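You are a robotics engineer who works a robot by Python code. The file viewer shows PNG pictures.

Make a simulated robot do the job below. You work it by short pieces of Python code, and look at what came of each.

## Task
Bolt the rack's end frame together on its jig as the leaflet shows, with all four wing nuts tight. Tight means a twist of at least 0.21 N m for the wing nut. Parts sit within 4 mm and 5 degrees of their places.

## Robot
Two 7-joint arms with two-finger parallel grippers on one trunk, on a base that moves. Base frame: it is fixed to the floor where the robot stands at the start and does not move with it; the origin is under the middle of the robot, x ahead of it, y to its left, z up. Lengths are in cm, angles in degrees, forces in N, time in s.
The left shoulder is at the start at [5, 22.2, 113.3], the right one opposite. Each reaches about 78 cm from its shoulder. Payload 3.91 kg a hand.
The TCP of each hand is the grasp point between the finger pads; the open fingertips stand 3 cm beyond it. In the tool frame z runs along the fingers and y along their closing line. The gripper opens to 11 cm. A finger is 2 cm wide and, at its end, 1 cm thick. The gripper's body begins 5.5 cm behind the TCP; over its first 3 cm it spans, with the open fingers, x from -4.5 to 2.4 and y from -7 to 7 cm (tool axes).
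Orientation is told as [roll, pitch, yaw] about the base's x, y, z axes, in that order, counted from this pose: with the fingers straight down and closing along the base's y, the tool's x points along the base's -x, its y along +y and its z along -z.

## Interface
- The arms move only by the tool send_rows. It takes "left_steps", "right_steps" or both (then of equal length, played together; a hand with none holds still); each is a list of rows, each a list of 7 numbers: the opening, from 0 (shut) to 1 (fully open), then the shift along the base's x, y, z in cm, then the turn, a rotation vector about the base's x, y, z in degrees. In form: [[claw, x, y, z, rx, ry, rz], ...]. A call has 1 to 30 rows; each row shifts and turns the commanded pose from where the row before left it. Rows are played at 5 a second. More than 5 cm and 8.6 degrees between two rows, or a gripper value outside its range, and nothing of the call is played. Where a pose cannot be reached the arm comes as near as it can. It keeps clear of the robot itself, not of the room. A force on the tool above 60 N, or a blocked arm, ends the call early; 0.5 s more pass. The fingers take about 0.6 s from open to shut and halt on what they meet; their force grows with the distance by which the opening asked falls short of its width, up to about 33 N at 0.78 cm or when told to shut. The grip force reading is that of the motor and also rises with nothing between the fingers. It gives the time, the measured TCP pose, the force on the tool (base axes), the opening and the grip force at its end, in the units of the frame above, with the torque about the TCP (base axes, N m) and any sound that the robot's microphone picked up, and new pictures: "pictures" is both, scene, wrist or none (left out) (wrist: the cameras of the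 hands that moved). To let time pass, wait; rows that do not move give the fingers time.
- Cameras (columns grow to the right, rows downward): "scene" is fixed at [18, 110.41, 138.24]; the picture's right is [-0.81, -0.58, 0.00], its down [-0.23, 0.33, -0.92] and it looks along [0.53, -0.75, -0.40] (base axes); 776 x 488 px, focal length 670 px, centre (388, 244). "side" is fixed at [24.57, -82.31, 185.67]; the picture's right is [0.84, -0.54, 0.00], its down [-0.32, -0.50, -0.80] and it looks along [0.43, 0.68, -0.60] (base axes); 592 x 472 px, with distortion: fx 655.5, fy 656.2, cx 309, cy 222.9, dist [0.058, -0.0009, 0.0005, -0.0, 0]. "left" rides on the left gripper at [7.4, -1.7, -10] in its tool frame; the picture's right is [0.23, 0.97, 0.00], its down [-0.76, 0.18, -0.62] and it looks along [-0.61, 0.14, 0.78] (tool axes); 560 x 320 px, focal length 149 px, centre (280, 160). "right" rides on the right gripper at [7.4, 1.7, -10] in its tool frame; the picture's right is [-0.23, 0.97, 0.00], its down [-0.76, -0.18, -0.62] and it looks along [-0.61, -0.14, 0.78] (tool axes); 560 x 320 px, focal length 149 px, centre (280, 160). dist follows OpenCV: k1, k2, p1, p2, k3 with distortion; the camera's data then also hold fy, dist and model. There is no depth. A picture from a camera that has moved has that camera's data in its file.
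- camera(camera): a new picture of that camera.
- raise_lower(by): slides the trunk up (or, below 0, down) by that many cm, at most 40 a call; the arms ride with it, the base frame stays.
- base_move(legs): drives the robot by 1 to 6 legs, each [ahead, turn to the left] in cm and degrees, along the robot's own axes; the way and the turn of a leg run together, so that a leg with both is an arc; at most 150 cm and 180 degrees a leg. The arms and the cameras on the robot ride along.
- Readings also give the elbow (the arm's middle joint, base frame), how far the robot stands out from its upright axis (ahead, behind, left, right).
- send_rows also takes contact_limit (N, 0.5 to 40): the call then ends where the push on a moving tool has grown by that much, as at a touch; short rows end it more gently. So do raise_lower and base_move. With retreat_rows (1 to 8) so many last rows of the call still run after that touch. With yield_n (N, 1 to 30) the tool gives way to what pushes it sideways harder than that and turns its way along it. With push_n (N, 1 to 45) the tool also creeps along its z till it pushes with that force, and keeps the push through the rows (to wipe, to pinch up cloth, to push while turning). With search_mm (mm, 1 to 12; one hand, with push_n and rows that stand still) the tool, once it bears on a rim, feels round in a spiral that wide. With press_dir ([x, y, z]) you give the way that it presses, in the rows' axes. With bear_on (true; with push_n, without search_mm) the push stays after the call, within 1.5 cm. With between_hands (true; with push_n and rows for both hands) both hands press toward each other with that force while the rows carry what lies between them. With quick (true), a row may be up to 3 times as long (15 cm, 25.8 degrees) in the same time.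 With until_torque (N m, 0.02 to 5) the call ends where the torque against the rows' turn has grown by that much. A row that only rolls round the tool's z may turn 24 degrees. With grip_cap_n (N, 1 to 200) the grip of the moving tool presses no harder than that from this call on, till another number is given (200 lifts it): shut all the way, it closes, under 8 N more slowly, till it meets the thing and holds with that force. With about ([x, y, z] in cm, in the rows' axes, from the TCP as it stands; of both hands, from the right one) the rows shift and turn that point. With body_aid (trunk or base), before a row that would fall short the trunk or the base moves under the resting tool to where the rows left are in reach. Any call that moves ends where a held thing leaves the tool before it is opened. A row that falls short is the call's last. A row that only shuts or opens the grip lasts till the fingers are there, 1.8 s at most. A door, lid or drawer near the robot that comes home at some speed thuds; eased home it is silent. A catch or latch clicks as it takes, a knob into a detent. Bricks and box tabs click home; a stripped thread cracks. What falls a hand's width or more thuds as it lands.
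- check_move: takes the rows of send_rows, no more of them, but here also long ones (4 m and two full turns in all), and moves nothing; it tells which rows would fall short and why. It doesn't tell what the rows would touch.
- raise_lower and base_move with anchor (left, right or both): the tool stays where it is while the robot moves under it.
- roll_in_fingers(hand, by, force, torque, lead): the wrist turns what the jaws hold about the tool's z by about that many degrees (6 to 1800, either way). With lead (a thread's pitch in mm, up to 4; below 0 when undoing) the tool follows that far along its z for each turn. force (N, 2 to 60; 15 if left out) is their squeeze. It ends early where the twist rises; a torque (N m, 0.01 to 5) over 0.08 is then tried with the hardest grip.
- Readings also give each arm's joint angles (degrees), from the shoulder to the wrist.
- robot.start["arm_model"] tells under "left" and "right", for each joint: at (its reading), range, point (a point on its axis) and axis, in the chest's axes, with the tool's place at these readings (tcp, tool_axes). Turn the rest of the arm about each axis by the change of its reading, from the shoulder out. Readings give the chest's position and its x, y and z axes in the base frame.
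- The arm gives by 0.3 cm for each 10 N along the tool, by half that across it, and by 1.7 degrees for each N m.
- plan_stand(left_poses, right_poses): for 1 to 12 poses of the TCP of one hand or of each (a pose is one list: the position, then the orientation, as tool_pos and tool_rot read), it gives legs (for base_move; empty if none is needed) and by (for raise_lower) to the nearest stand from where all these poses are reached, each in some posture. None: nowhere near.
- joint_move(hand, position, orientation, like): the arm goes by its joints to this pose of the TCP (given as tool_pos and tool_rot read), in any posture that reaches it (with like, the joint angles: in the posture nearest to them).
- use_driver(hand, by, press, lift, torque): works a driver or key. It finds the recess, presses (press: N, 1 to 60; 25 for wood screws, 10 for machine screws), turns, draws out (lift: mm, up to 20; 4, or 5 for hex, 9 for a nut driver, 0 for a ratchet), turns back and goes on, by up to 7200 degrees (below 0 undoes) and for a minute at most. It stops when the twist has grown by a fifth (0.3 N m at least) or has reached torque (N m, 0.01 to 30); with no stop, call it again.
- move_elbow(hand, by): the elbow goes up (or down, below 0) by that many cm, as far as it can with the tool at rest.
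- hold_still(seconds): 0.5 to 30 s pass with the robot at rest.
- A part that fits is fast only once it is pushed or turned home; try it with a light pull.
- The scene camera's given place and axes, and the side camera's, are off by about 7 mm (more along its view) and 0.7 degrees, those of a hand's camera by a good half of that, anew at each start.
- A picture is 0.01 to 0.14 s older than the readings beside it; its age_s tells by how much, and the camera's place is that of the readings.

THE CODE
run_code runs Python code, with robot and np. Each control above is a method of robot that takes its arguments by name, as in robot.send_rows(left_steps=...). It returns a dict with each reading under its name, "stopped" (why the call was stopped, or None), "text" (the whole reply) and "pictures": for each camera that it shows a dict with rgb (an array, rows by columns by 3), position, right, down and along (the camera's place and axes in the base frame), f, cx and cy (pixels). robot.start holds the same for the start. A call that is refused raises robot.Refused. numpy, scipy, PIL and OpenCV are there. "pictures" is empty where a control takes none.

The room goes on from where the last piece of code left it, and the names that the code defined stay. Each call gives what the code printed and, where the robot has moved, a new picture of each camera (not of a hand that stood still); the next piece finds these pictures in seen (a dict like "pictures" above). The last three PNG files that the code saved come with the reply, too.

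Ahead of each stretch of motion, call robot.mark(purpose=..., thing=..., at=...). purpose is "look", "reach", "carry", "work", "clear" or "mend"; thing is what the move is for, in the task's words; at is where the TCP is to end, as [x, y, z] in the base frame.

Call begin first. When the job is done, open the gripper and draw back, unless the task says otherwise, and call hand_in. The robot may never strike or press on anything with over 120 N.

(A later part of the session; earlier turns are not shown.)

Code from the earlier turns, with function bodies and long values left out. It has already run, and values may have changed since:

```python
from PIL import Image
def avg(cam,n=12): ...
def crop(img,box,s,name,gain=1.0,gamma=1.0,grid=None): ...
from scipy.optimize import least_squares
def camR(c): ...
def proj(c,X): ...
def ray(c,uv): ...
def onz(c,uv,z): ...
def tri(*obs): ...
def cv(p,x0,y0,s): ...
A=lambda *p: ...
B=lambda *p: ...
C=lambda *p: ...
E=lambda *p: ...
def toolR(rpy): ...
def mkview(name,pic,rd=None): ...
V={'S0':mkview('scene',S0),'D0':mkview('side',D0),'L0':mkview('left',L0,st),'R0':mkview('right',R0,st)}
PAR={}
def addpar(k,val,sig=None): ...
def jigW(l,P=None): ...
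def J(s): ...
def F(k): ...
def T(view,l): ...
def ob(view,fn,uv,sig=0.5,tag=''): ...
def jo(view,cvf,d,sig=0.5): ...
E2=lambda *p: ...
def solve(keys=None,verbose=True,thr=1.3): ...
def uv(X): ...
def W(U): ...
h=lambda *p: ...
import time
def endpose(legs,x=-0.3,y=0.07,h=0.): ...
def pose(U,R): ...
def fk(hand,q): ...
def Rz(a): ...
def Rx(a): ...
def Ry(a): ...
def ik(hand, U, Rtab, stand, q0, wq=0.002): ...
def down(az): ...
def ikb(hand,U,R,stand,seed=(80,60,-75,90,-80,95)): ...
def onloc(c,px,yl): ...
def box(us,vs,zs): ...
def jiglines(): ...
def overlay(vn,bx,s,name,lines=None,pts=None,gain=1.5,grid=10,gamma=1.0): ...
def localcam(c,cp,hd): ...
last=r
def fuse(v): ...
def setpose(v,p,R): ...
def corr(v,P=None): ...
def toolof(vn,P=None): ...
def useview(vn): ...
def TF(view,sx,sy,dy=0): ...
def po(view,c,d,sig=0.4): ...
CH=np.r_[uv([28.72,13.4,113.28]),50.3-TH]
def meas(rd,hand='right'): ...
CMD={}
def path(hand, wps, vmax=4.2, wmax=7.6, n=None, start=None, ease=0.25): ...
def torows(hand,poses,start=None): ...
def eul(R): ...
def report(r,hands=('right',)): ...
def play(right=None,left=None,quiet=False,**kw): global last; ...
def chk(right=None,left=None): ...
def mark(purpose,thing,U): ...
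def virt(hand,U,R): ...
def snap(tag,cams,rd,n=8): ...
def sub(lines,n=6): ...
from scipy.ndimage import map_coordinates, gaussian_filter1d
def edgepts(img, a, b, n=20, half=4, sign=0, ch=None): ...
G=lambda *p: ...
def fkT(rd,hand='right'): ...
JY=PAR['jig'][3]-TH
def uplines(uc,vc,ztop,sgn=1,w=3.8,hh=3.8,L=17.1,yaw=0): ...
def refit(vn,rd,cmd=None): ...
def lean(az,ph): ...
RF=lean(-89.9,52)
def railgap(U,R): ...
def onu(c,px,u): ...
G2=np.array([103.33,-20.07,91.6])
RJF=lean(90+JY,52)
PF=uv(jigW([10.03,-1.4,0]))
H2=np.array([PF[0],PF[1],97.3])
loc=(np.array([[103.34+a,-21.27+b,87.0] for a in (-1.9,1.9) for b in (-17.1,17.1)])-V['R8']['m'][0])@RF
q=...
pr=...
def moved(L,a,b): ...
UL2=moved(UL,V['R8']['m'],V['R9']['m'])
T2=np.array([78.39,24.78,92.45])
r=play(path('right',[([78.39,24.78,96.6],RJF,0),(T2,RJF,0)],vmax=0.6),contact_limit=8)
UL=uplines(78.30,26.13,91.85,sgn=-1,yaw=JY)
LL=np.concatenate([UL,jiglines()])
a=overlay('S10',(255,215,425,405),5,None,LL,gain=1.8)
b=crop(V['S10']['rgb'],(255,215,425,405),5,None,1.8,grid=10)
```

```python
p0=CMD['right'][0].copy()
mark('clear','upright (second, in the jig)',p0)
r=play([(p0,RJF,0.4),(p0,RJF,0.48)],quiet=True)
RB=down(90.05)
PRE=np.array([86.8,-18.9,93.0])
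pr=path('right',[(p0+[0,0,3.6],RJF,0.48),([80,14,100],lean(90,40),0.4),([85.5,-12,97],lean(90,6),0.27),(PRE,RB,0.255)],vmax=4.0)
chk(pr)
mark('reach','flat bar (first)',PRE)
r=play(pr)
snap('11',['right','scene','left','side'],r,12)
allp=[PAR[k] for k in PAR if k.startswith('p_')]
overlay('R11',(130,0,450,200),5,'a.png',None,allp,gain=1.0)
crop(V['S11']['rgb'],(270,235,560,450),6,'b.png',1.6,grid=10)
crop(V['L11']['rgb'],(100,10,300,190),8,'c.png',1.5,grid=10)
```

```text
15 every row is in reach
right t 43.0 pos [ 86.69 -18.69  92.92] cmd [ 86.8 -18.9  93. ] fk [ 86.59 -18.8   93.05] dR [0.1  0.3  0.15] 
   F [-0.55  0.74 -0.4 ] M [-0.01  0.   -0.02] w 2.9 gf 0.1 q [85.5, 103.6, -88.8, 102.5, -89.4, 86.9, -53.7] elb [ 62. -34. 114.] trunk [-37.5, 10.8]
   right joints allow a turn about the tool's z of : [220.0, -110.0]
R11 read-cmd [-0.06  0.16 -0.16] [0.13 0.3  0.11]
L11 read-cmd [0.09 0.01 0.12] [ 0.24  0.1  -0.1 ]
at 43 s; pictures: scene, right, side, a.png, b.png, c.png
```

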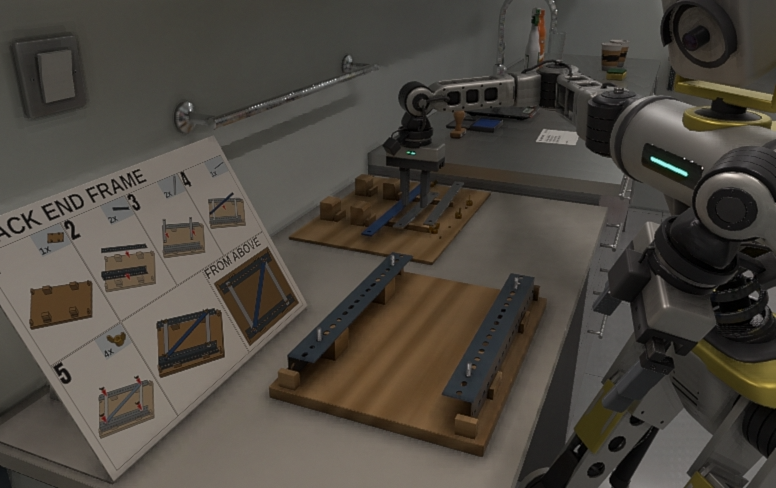

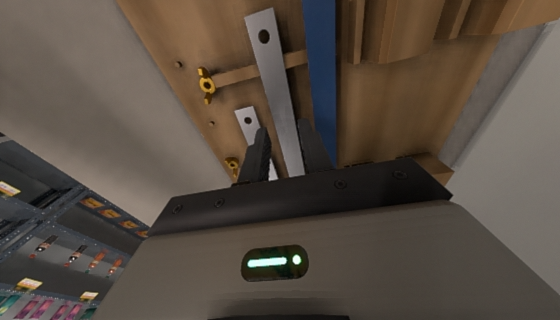

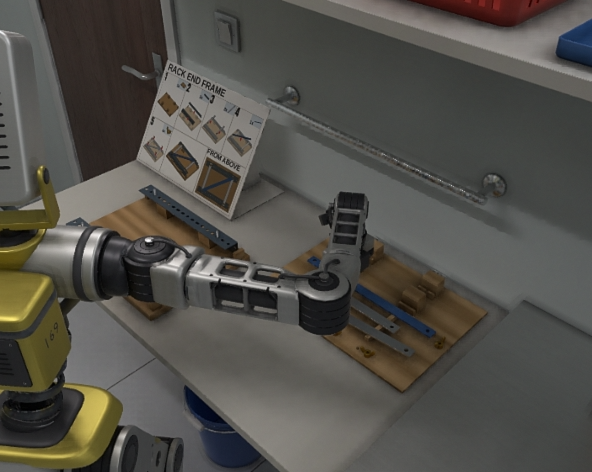

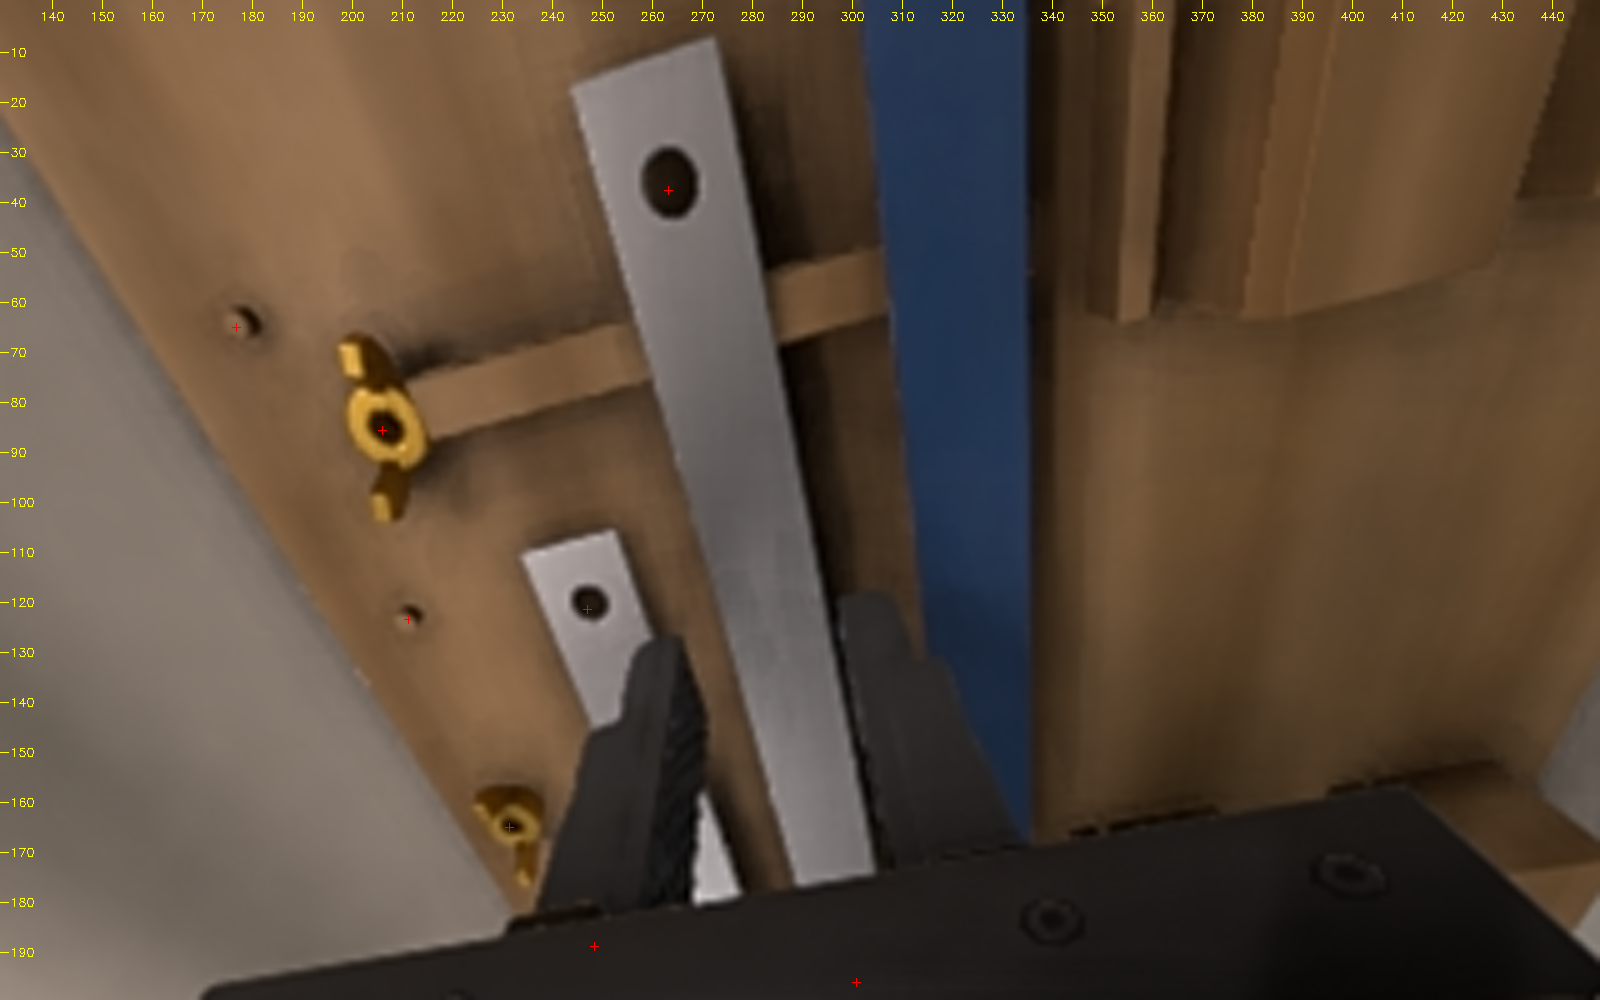

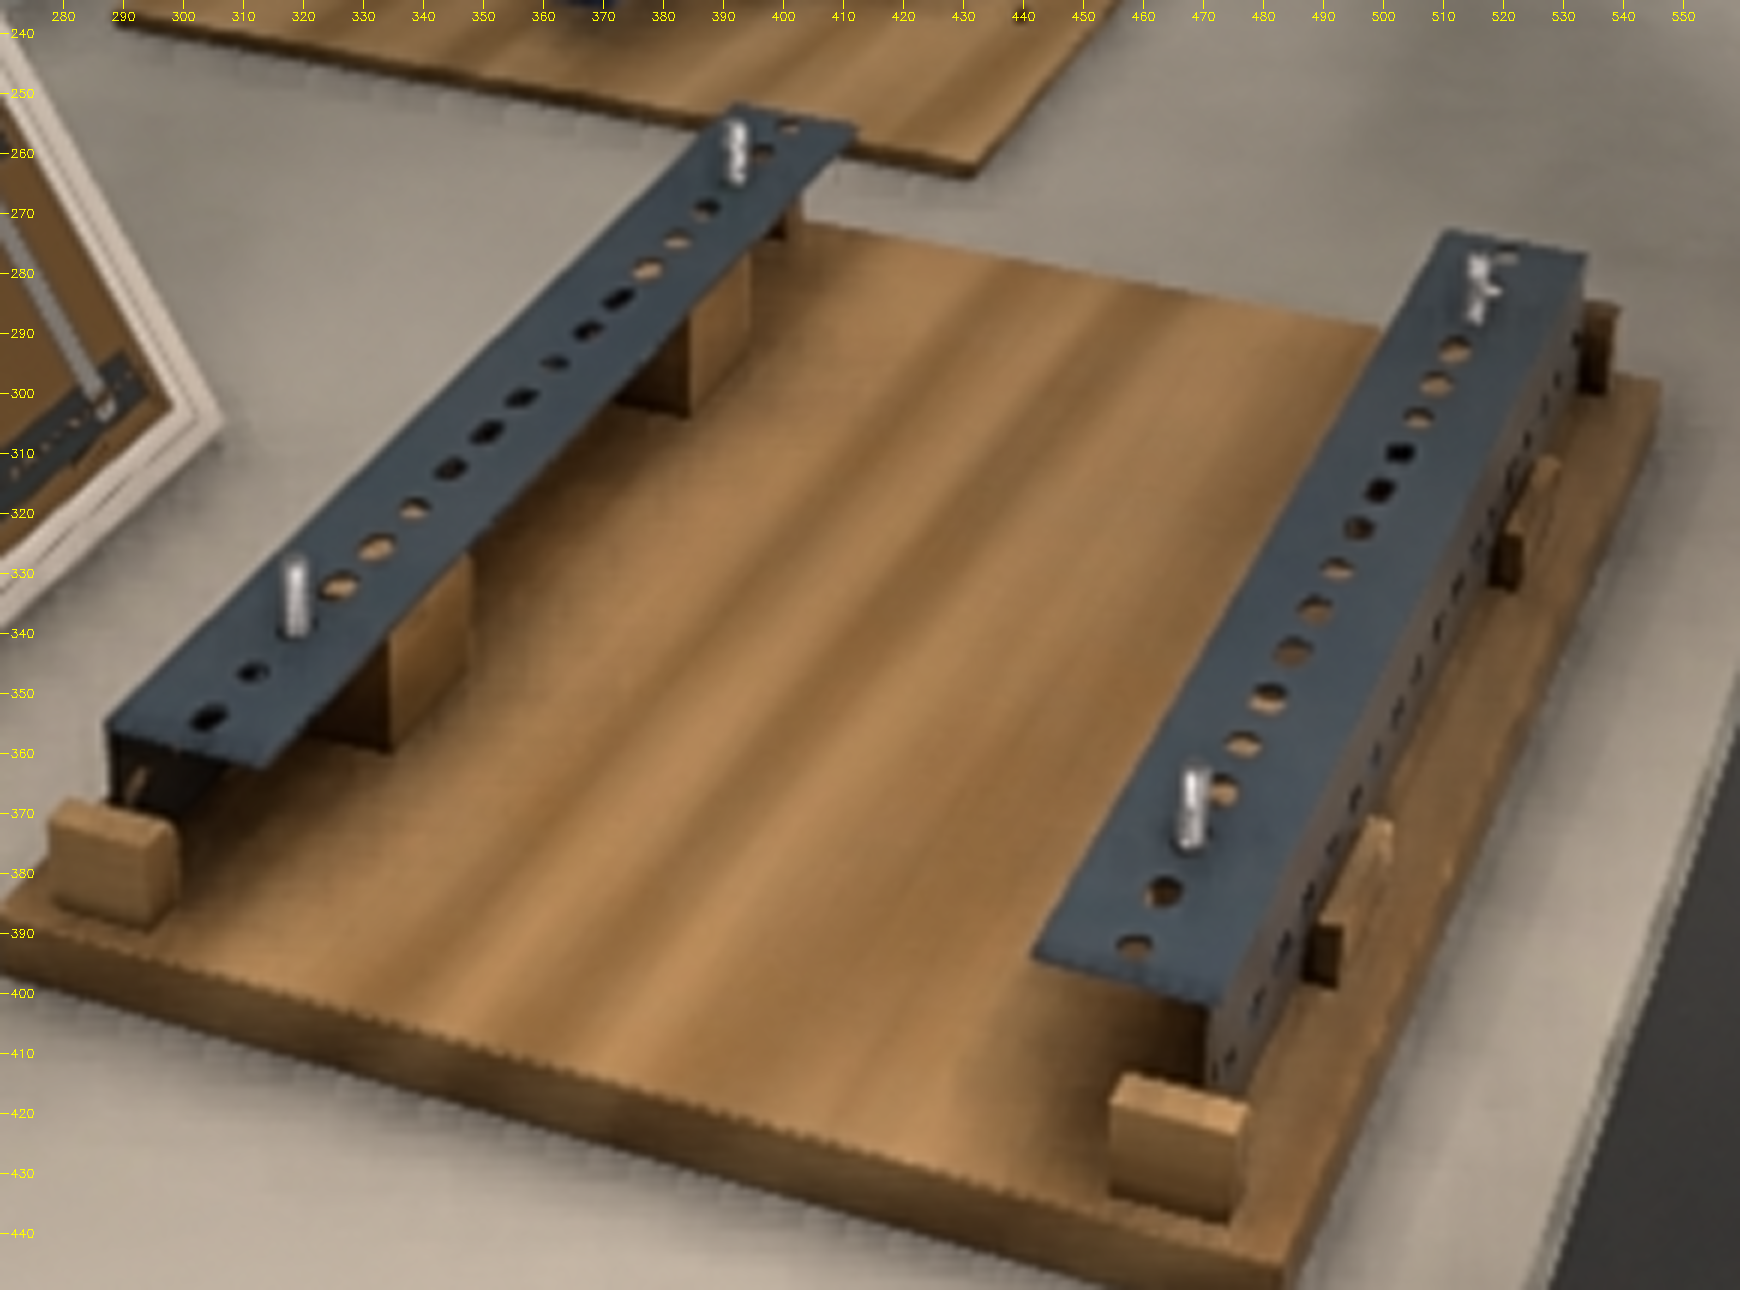

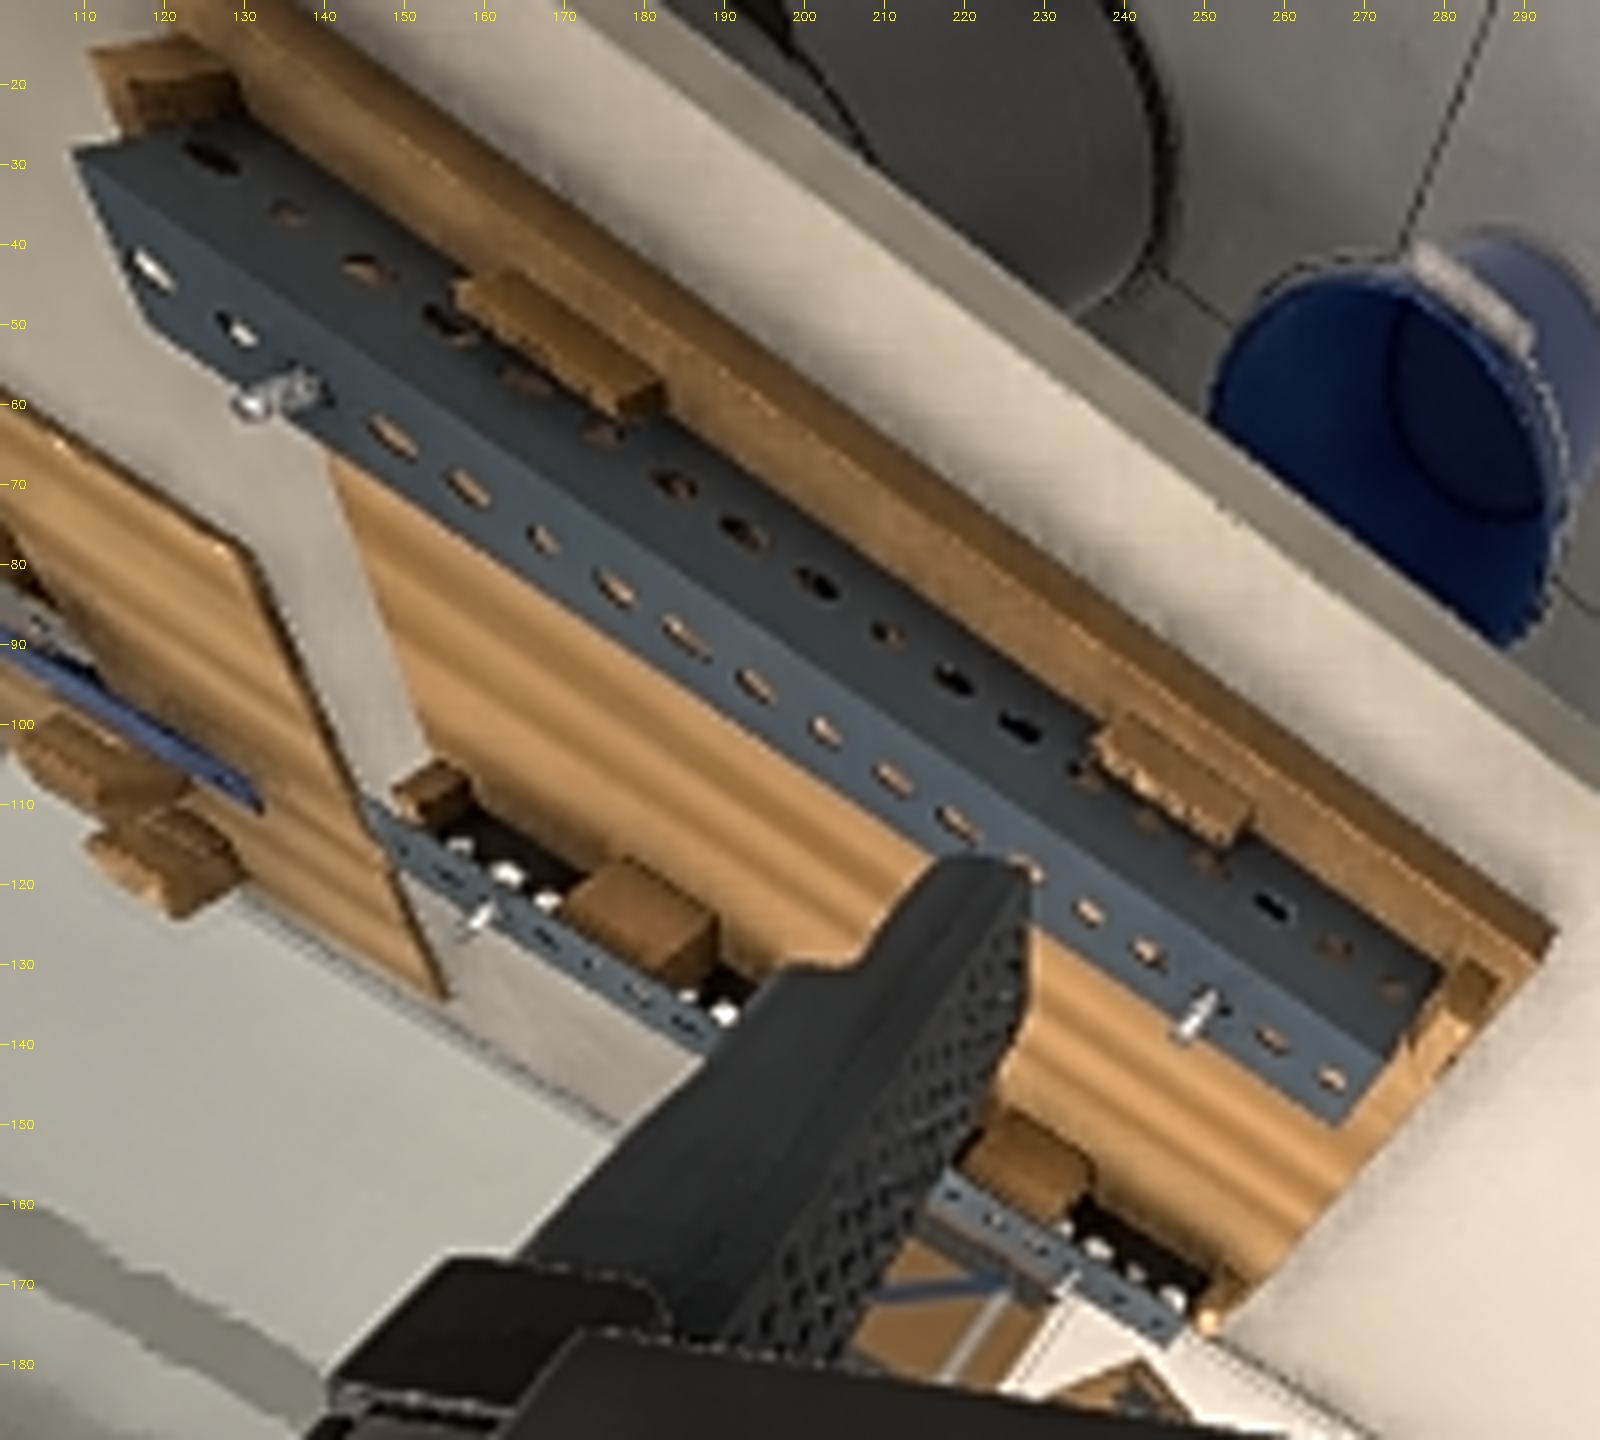

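```python
addpar('uN',[58.27,26.18,-0.17]); addpar('uF',[78.3,26.15,-0.17]); addpar('uz',[91.85]); addpar('sh',[1.8],0.2)
def UP(k,v,du=0,dz=0,top=False):
    def f(P):
        u0,v0,a=P[k]; a=np.radians(a)
        return W([u0+du*np.cos(a)-v*np.sin(a), v0+du*np.sin(a)+v*np.cos(a), P['uz'][0]+dz+(P['sh'][0] if top else 0)])
    return f
def uo(view,c,k,d,sig=0.35):
    for v,p in d.items(): ob(view,UP(k,v),cv(p,*c),sig,k+str(v))
c=(270,235,6)
uo('S11',c,'uF',{16.15:(208,718),14.25:(253,672),10.45:(339,586),8.55:(377,547),6.65:(415,508),4.75:(452,468),2.85:(487,432),.95:(521,397),-.95:(556,362),-2.85:(588,330),-4.75:(619,299),-6.65:(648,269),-8.55:(678,240),-10.45:(707,208),-16.15:(788,125)})
uo('S11',c,'uN',{16.15:(1135,945),14.25:(1165,892),8.55:(1244,745),6.65:(1269,697),4.75:(1293,652),2.85:(1315,609),.95:(1337,568),-.95:(1359,527),-2.85:(1380,490),-4.75:(1400,452),-6.65:(1418,417),-8.55:(1437,383),-10.45:(1455,349)})
for k,v,p in [('uF',12.35,(295,560)),('uF',-12.35,(737,124)),('uN',12.35,(1195,770)),('uN',-12.35,(1480,258))]: ob('S11',UP(k,v,top=True),cv(p,*c),0.5,k+'top')
c=(100,10,8); useview('L11')
uo('L11',c,'uN',{-16.15:(153,270),-14.25:(237,327),-10.45:(393,437),-8.55:(469,488),-6.65:(543,537),-4.75:(614,588),-2.85:(683,636),-.95:(755,685),.95:(824,730),2.85:(892,777),4.75:(958,822),8.55:(1089,910),10.45:(1147,951),14.25:(1270,1040),16.15:(1332,1078)})
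ob('L11',UP('uN',17.1,1.9),cv((1338,1130),*c),.5,'c'); ob('L11',UP('uN',-17.1,-1.9),cv((70,152),*c),.5,'c')
uo('L11',c,'uF',{-12.35:(492,905),12.35:(1074,1277)},0.6)
jo('L11',lambda *p:cv(p,*c),{'-a b -t':(1559,931),'-su2 -sv2 hs':(87,49),'ui -v1 0':(718,912),'ui -v2 0':(626,857),'ui v1 0':(1012,1107),'ui v2 0':(1096,1163),'-l2 -v2 0':(508,268),'-l2 -v1 0':(662,382)},0.6)
def studs(P=None):
    P=PAR if P is None else P
    return {n:uv(UP(k,v,top=True)(P)) for n,k,v in [('NL','uN',12.35),('NR','uN',-12.35),('FL','uF',12.35),('FR','uF',-12.35)]}
def holes(): return [UP(k,v)(PAR) for k in ('uN','uF') for v in np.arange(-16.15,16.2,1.9)]+[W(x) for x in studs().values()]
overlay('R10',(60,0,320,200),6,'a.png',None,holes(),gain=1.3)
overlay('D11',(50,165,260,300),8,'b.png',None,holes(),gain=1.6)
overlay('R9',(120,0,320,200),6,'c.png',None,holes(),gain=1.3)
```

```text
at 43 s; pictures: a.png, b.png, c.png
```

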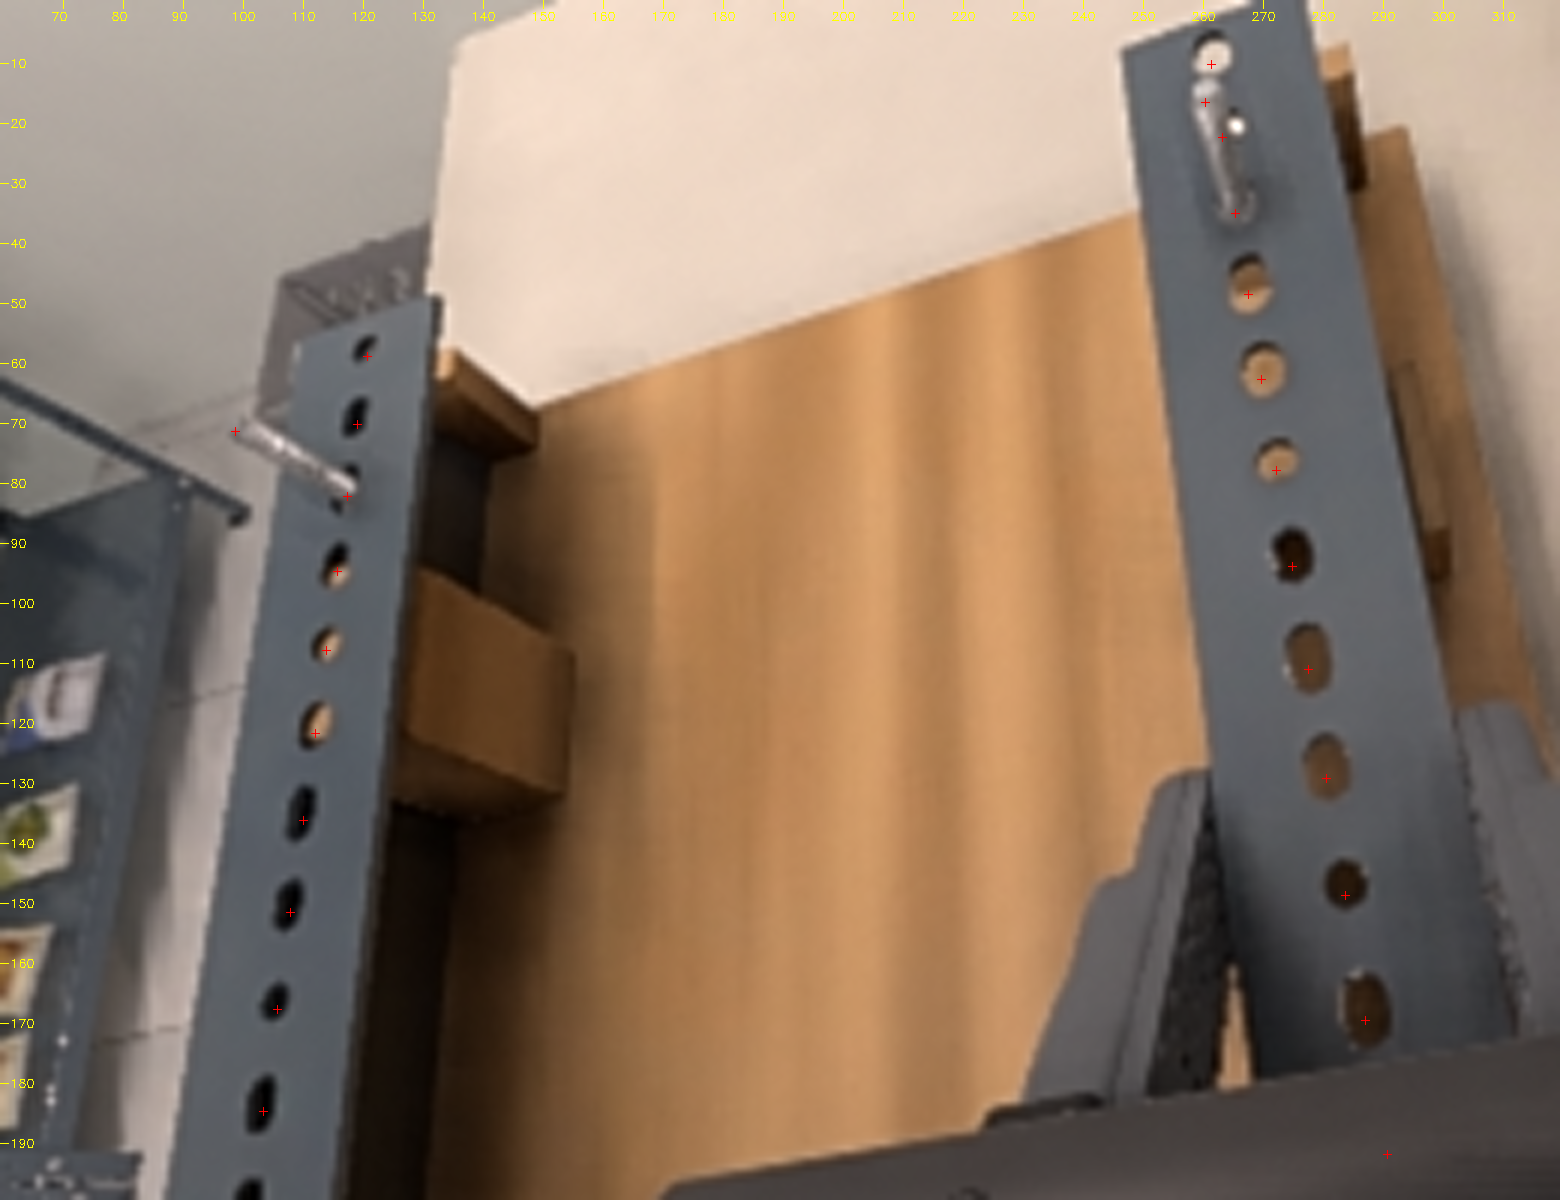

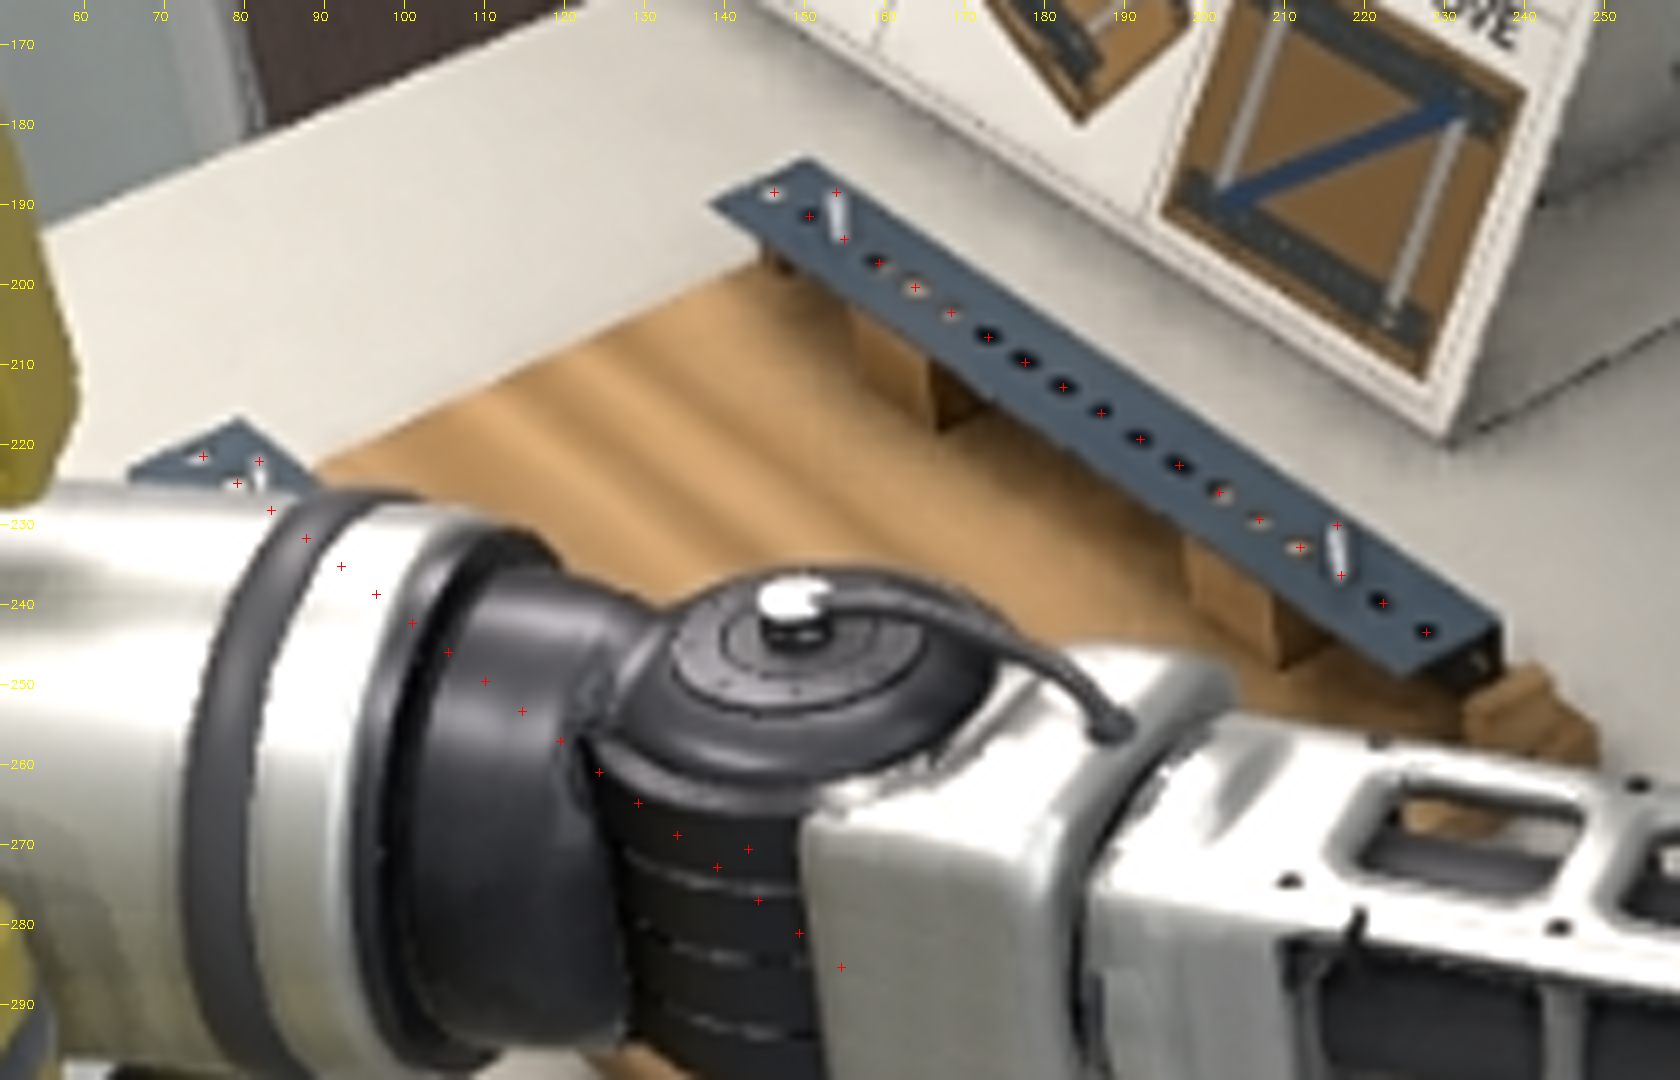

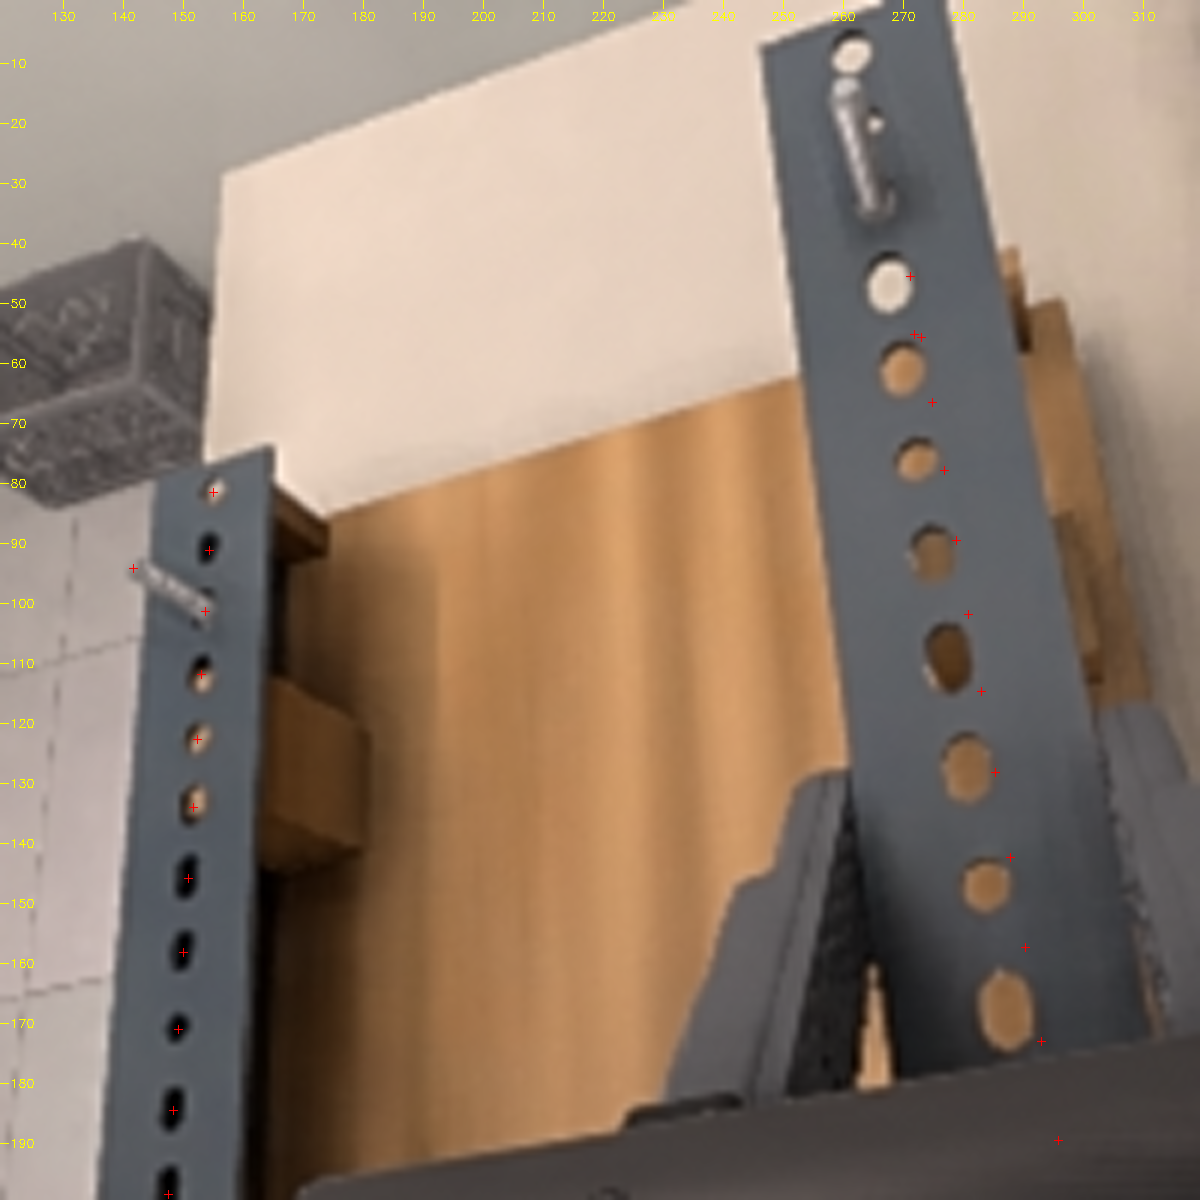

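```python
for k in ('R7','R9','R10','R11'): useview(k)
uo('R10',(60,0,6),'uN',{16.15:(365,349),14.25:(355,416),10.45:(336,566),8.55:(326,645),6.65:(315,725),4.75:(301,813),2.85:(289,905),.95:(276,1001),-.95:(261,1104)},0.4)
uo('R10',(60,0,6),'uF',{16.15:(1211,52),10.45:(1249,284),8.55:(1263,369),6.65:(1277,460),4.75:(1292,554),2.85:(1308,657),.95:(1326,766),-.95:(1346,884),-2.85:(1366,1009)},0.5)
uo('R9',(120,0,6),'uN',{16.15:(212,490),14.25:(209,547),10.45:(201,674),8.55:(198,739),6.65:(193,805),4.75:(187,876),2.85:(183,950),.95:(178,1027),-.95:(172,1109)},0.4)
ob('R10',UP('uN',12.35,top=True),cv((240,429),60,0,6),.8,'top'); ob('R10',UP('uF',12.35,top=True),cv((1206,88),60,0,6),.8,'top'); ob('R9',UP('uN',12.35,top=True),cv((137,567),120,0,6),.8,'top')
uo('D11',(50,165,8),'uF',{14.25:(809,215),10.45:(878,262),6.65:(951,313),4.75:(987,335),2.85:(1025,359),.95:(1063,385),-.95:(1100,411),-2.85:(1139,437),-4.75:(1179,463),-8.55:(1259,520),-14.25:(1380,600),-16.15:(1426,630)})
ob('D11',UP('uN',17.1,1.9),cv((239,417),50,165,8),.5,'c');ob('D11',UP('uF',17.1,1.9),cv((805,156),50,165,8),.5,'c');ob('D11',UP('uF',17.1,-1.9),cv((706,202),50,165,8),.5,'c')
po('R7',(320,0,6),dict(blueR=(230,151),g1R=(517,299),g2L=(991,887),g1L=(959,1316)),0.4); po('R7',(320,0,6),dict(n4=(208,69),n3=(936,191),n2=(1156,547),n1=(1323,1112)),0.5)
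po('R11',(130,0,5),dict(g1L=(669,182),g2L=(590,602),n1=(385,426),n2=(512,824),m1=(237,325),m2=(406,619)),0.4)
t0=time.time();SD=solve(); print(time.time()-t0)
for k in ('right','left','scene','side','uN','uF','uz','sh','s_R10','s_R11','s_L11','fing','Jhb'): print(k,PAR[k],SD[k])
print(uv(PAR['jig'][:3]),PAR['jig'][3]); S=studs(); print(S)
print(np.linalg.norm(S['NL']-S['FL']),np.linalg.norm(S['NR']-S['FR']),np.linalg.norm(S['NL']-S['FR']))
for k in PAR:
    if k[:3] in('p_g','p_b','p_n','p_m'): print(k,uv(PAR[k]))
print([np.linalg.norm(PAR['p_'+k+'L']-PAR['p_'+k+'R']) for k in('g1','g2','blue')])
c=corr(V['R11']); G=lambda *p:cv(p,130,0,5); zb=PAR['p_g1L'][2]
for nm,a,b in [('near',(578,120),(790,860)),('far',(720,60),(835,600))]:
    e=edgepts(c['rgb'],G(*a),G(*b),6,3); print(nm,np.array([uv(onz(c,p,zb))[:2] for p in e]).T)
print([uv(onz(c,G(*p),zb)) for p in [(642,182),(698,182),(668,146),(671,219),(570,88),(714,35)]])
```

```text
rms 0.27953231820599966
 big S0 -a b 0 [-0.51 -1.33]
 big L0 fing [-0.71  1.12]
 big R10 top [0.28 1.42]
5.525692701339722
right [-0.29  0.5   0.08  0.41  0.19 -0.32] [0.03 0.04 0.07 0.07 0.05 0.06]
left [-0.67 -0.1   0.22  0.03 -0.    0.16] [0.04 0.06 0.08 0.11 0.07 0.07]
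scene [ 0.13  0.39 -0.49 -0.15 -0.17  0.39] [0.11 0.11 0.12 0.05 0.06 0.05]
side [ 0.04 -0.    0.45 -0.34 -0.52 -0.  ] [0.3  0.33 0.22 0.13 0.12 0.07]
uN [58.3  26.18 -0.09] [0.04 0.04 0.09]
uF [78.32 26.2  -0.21] [0.04 0.04 0.09]
uz [91.9] [0.07]
sh [1.7] [0.03]
s_R10 [-0.01 -0.07 -0.01 -0.02  0.01  0.02] [0.05 0.05 0.04 0.06 0.05 0.05]
s_R11 [-0.01 -0.02  0.02 -0.   -0.   -0.02] [0.04 0.04 0.05 0.06 0.06 0.06]
s_L11 [ 0.04  0.02  0.02 -0.04 -0.01  0.02] [0.05 0.05 0.05 0.06 0.06 0.05]
fing [0.97 5.58 2.92] [0.03 0.03 0.07]
Jhb [3.8] [0.03]
[68.29 26.19 87.87] 12.665195255526482
{'NL': array([58.32, 38.53, 93.6 ]), 'NR': array([58.28, 13.83, 93.6 ]), 'FL': array([78.37, 38.55, 93.6 ]), 'FR': array([78.28, 13.85, 93.6 ])}
20.052037856540878 19.998976288193138 31.738262068259917
p_blueL [91.03 -5.36 88.34]
p_blueR [ 91.07 -37.13  88.32]
p_g1L [ 86.86 -11.26  88.35]
p_g1R [ 86.9  -31.25  88.33]
p_g2L [ 82.84 -17.81  87.3 ]
p_g2R [ 83.16 -37.62  89.16]
p_m1 [ 78.38 -11.28  86.93]
p_m2 [ 78.43 -17.28  86.88]
p_m3 [ 78.54 -29.26  86.92]
p_n1 [ 80.42 -13.41  87.6 ]
p_n2 [ 78.44 -23.3   87.58]
p_n3 [ 78.59 -31.77  87.62]
p_n4 [ 90.45 -40.55  87.57]
[np.float64(19.989515755991583), np.float64(19.902720391340473), np.float64(31.774616444739507)]
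near [[ 85.78  85.78  85.79  85.82  85.81  85.81]
 [-10.27 -12.09 -14.33 -17.13 -20.77 -25.65]]
far [[ 87.96  87.98  87.96  87.99  88.    88.03]
 [-10.15 -11.35 -12.74 -14.35 -16.24 -18.51]]
[array([ 86.45, -11.16,  88.35]), array([ 87.28, -11.35,  88.35]), array([ 86.96, -10.85,  88.35]), array([ 86.75, -11.68,  88.35]), array([85.78, -9.92, 88.35]), array([87.93, -9.89, 88.35])]
at 43 s; pictures: none, as the robot has not moved
```

```python
G3=np.array([86.95,-18.9,90.42]); RB=Ry(-0.25)@Rx(-0.1)@down(90.0)
mark('reach','flat bar (first)',G3)
r=play(path('right',[(G3+[0,0,1.7],RB,0.265),(G3,RB,0.265)],vmax=1.1))
r=play([(G3,RB,0.1),(G3,RB,0.0),(G3,RB,0.0)])
snap('12',['right'],r,6)
overlay('R12',(180,0,400,190),5,'a.png',None,[PAR[k] for k in PAR if k.startswith('p_')],gain=1.0)
```

```text
right t 44.2 pos [ 86.84 -18.67  90.3 ] cmd [ 86.95 -18.9   90.42] fk [ 86.75 -18.75  90.49] dR [ 0.   -0.15  0.1 ] 
   F [-0.41 -0.01 -0.8 ] M [ 0.02 -0.02 -0.03] w 2.9 gf 0.1 q [83.2, 103.1, -91.8, 102.4, -90.7, 81.2, -53.3] elb [ 63. -34. 114.] trunk [-37.5, 10.8]
   right joints allow a turn about the tool's z of : [220.0, -110.0]
right t 45.2 pos [ 86.83 -18.68  90.35] cmd [ 86.95 -18.9   90.42] fk [ 86.76 -18.75  90.54] dR [ 0.   -0.15  0.1 ] 
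   F [-0.7   0.06  0.1 ] M [-0.05  0.02  0.03] w 2.14 gf 33.3 q [83.2, 103.1, -91.7, 102.4, -90.7, 81.3, -53.3] elb [ 63. -34. 114.] trunk [-37.5, 10.8]
   left_mean force : [-0.22, -0.13, 0.04]
   right_mean force : [-0.08, 0.32, 0.18]
   right joints allow a turn about the tool's z of : [220.0, -110.0]
R12 read-cmd [-0.08  0.19 -0.09] [-0.03 -0.13  0.12]
at 45 s; pictures: scene, right, side, a.png
```

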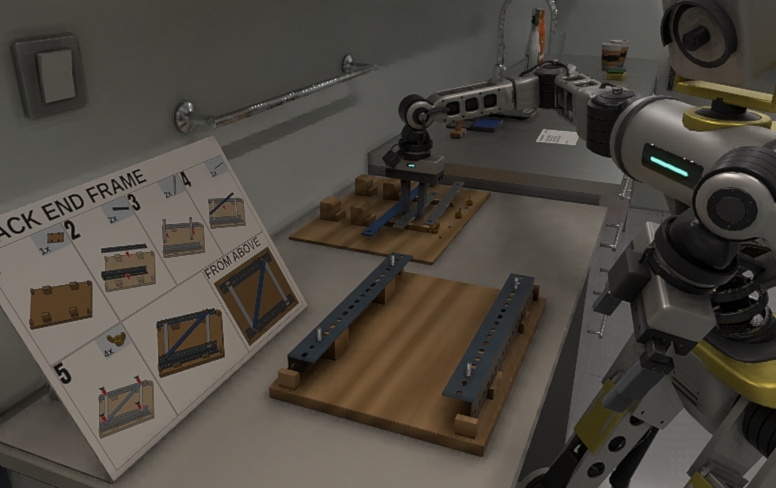

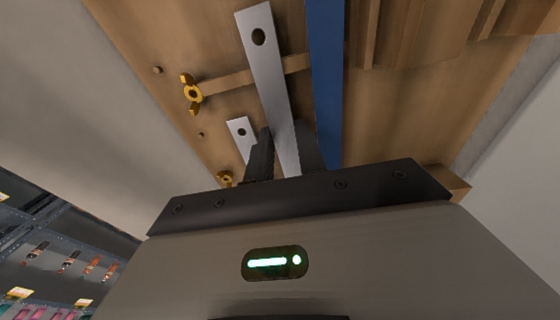

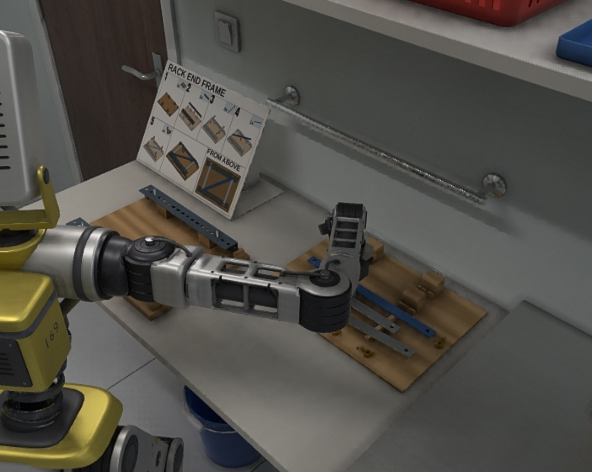

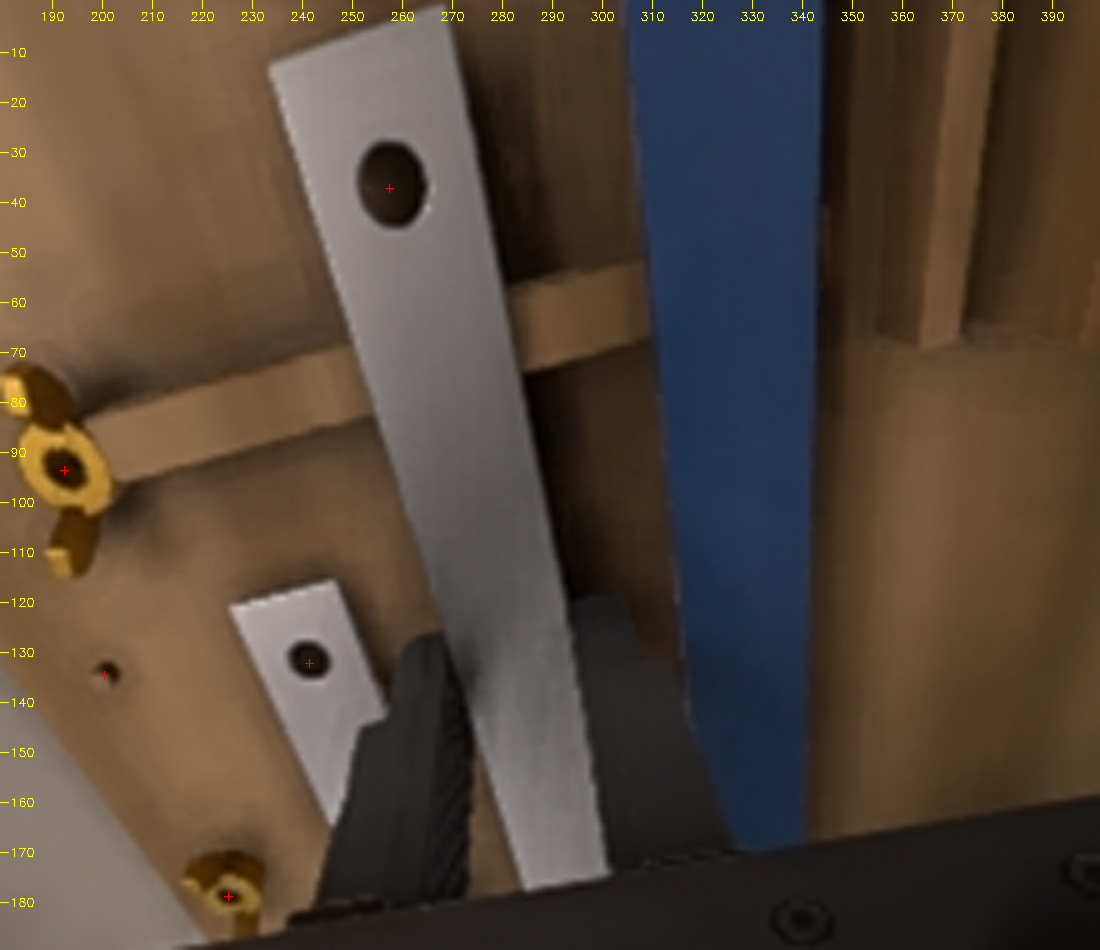

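```python
def toolcam(hand='right'):
    v=dict(V['R2' if hand=='right' else 'L2']); v.pop('shift',None); setpose(v,np.zeros(3),np.eye(3)); return corr(v)
def ellipse_pts(img,c0,rmin,rmax,n=36,ch=None):
    out=[]; s=np.arange(rmin,rmax,.1)
    for a in np.linspace(0,2*np.pi,n,endpoint=False):
        d=np.array([np.cos(a),np.sin(a)]); q=np.array(c0)+s[:,None]*d
        prof=np.stack([map_coordinates(img[...,k],[q[:,1],q[:,0]],order=1,mode='nearest') for k in range(3)],1)
        g=gaussian_filter1d(prof,5,axis=0,order=1); m=np.linalg.norm(g,axis=1) if ch is None else g@np.array(ch,float)
        i=np.argmax(m); w=np.clip(m-0.6*m[i],0,None)*(np.abs(s-s[i])<1.2); out.append(np.array(c0)+d*(w@s/w.sum()))
    return np.array(out)
def circfit(P2):
    f=lambda x:np.linalg.norm(P2-x[:2],axis=1)-x[2]
    s=least_squares(f,np.r_[P2.mean(0),0.4],loss='cauchy',f_scale=0.02); return s.x,np.median(np.abs(s.fun))
def barinhand(vn,z,c0=(257.8,36.3)):
    tc=toolcam(); img=V[vn]['rgb']
    e=ellipse_pts(img,c0,4.5,11.5); x,res=circfit(np.array([onz(tc,p,z)[:2] for p in e])); print('hole',x.round(3).tolist(),round(res,3))
    L=[]
    for y in (-1.09,1.09):
        a,b=proj(tc,[[x[0]+0.8,x[1]+y,z],[1.8 if y<0 else -1.0,y,z]]); e=edgepts(img,a,b,16,2.5); q=np.array([onz(tc,p,z) for p in e]); k=np.polyfit(q[:,0],q[:,1],1); L.append(k); print(' edge',np.degrees(k[0]).round(2),k[1].round(3),np.std(np.polyval(k,q[:,0])-q[:,1]).round(3))
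    return x,L
p,R=V['R12']['m']; print((uv(PAR['p_g1L'])-p)@R,(uv(PAR['p_g1R'])-p)@R)
x,L=barinhand('R12',1.98)
HA=np.array([x[0],x[1],1.98])
RB2=down(0.05)
H3=np.array([S['FL'][0]-HA[0],38.54,96.6])
pr=path('right',[(G3+[0,0,3.0],RB,0),([84.5,-12,97.8],down(80),0),([73,26,98.8],down(12),0),(H3,RB2,0)],vmax=3.9)
chk(pr)
mark('carry','flat bar (onto the left studs)',H3-[0,0,2.4])
r=play(pr)
snap('13',['right','scene','left','side'],r,12)
x,L=barinhand('R13',1.98)
p,R=V['R13']['m']; hA=p+R@HA; hB=p+R@(HA-[20,0,0]); print(hA,hB)
pp_=[W(hA),W(hB)]+holes()
overlay('R13',(200,0,330,110),10,'a.png',None,pp_,gain=1.3)
overlay('S13',(290,300,500,400),8,'b.png',None,pp_,gain=1.6)
overlay('L13',(215,120,285,190),14,'c.png',None,pp_,gain=1.4)
```

```text
[ 7.45 -0.01  1.97] [-12.54  -0.01   2.03]
hole [7.46, 0.028, 0.432] 0.004
 edge -0.18 -1.027 0.01
 edge 0.12 1.127 0.016
19 every row is in reach
right t 49.5 pos [71.04 38.57 96.56] cmd [70.91 38.54 96.6 ] fk [70.88 38.53 96.17] dR [ 0.1  -0.1  -0.15] 
   F [ 0.54 -0.33 -1.8 ] M [ 0.03 -0.01 -0.03] w 2.14 gf 32.8 q [91.0, 5.1, -87.7, 64.9, -90.2, 92.6, 97.5] elb [ 73.  10. 114.] trunk [-37.5, 10.8]
   right joints allow a turn about the tool's z of : [70.0, -260.0]
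R13 read-cmd [ 0.13  0.06 -0.11] [ 0.13 -0.16 -0.15]
L13 read-cmd [0.09 0.   0.13] [ 0.25  0.1  -0.1 ]
hole [7.471, 0.043, 0.444] 0.004
 edge -0.06 -1.044 0.012
 edge 0.19 1.124 0.017
[78.51 38.57 94.53] [58.51 38.6  94.47]
at 49 s; pictures: scene, right, side, a.png, b.png, c.png
```

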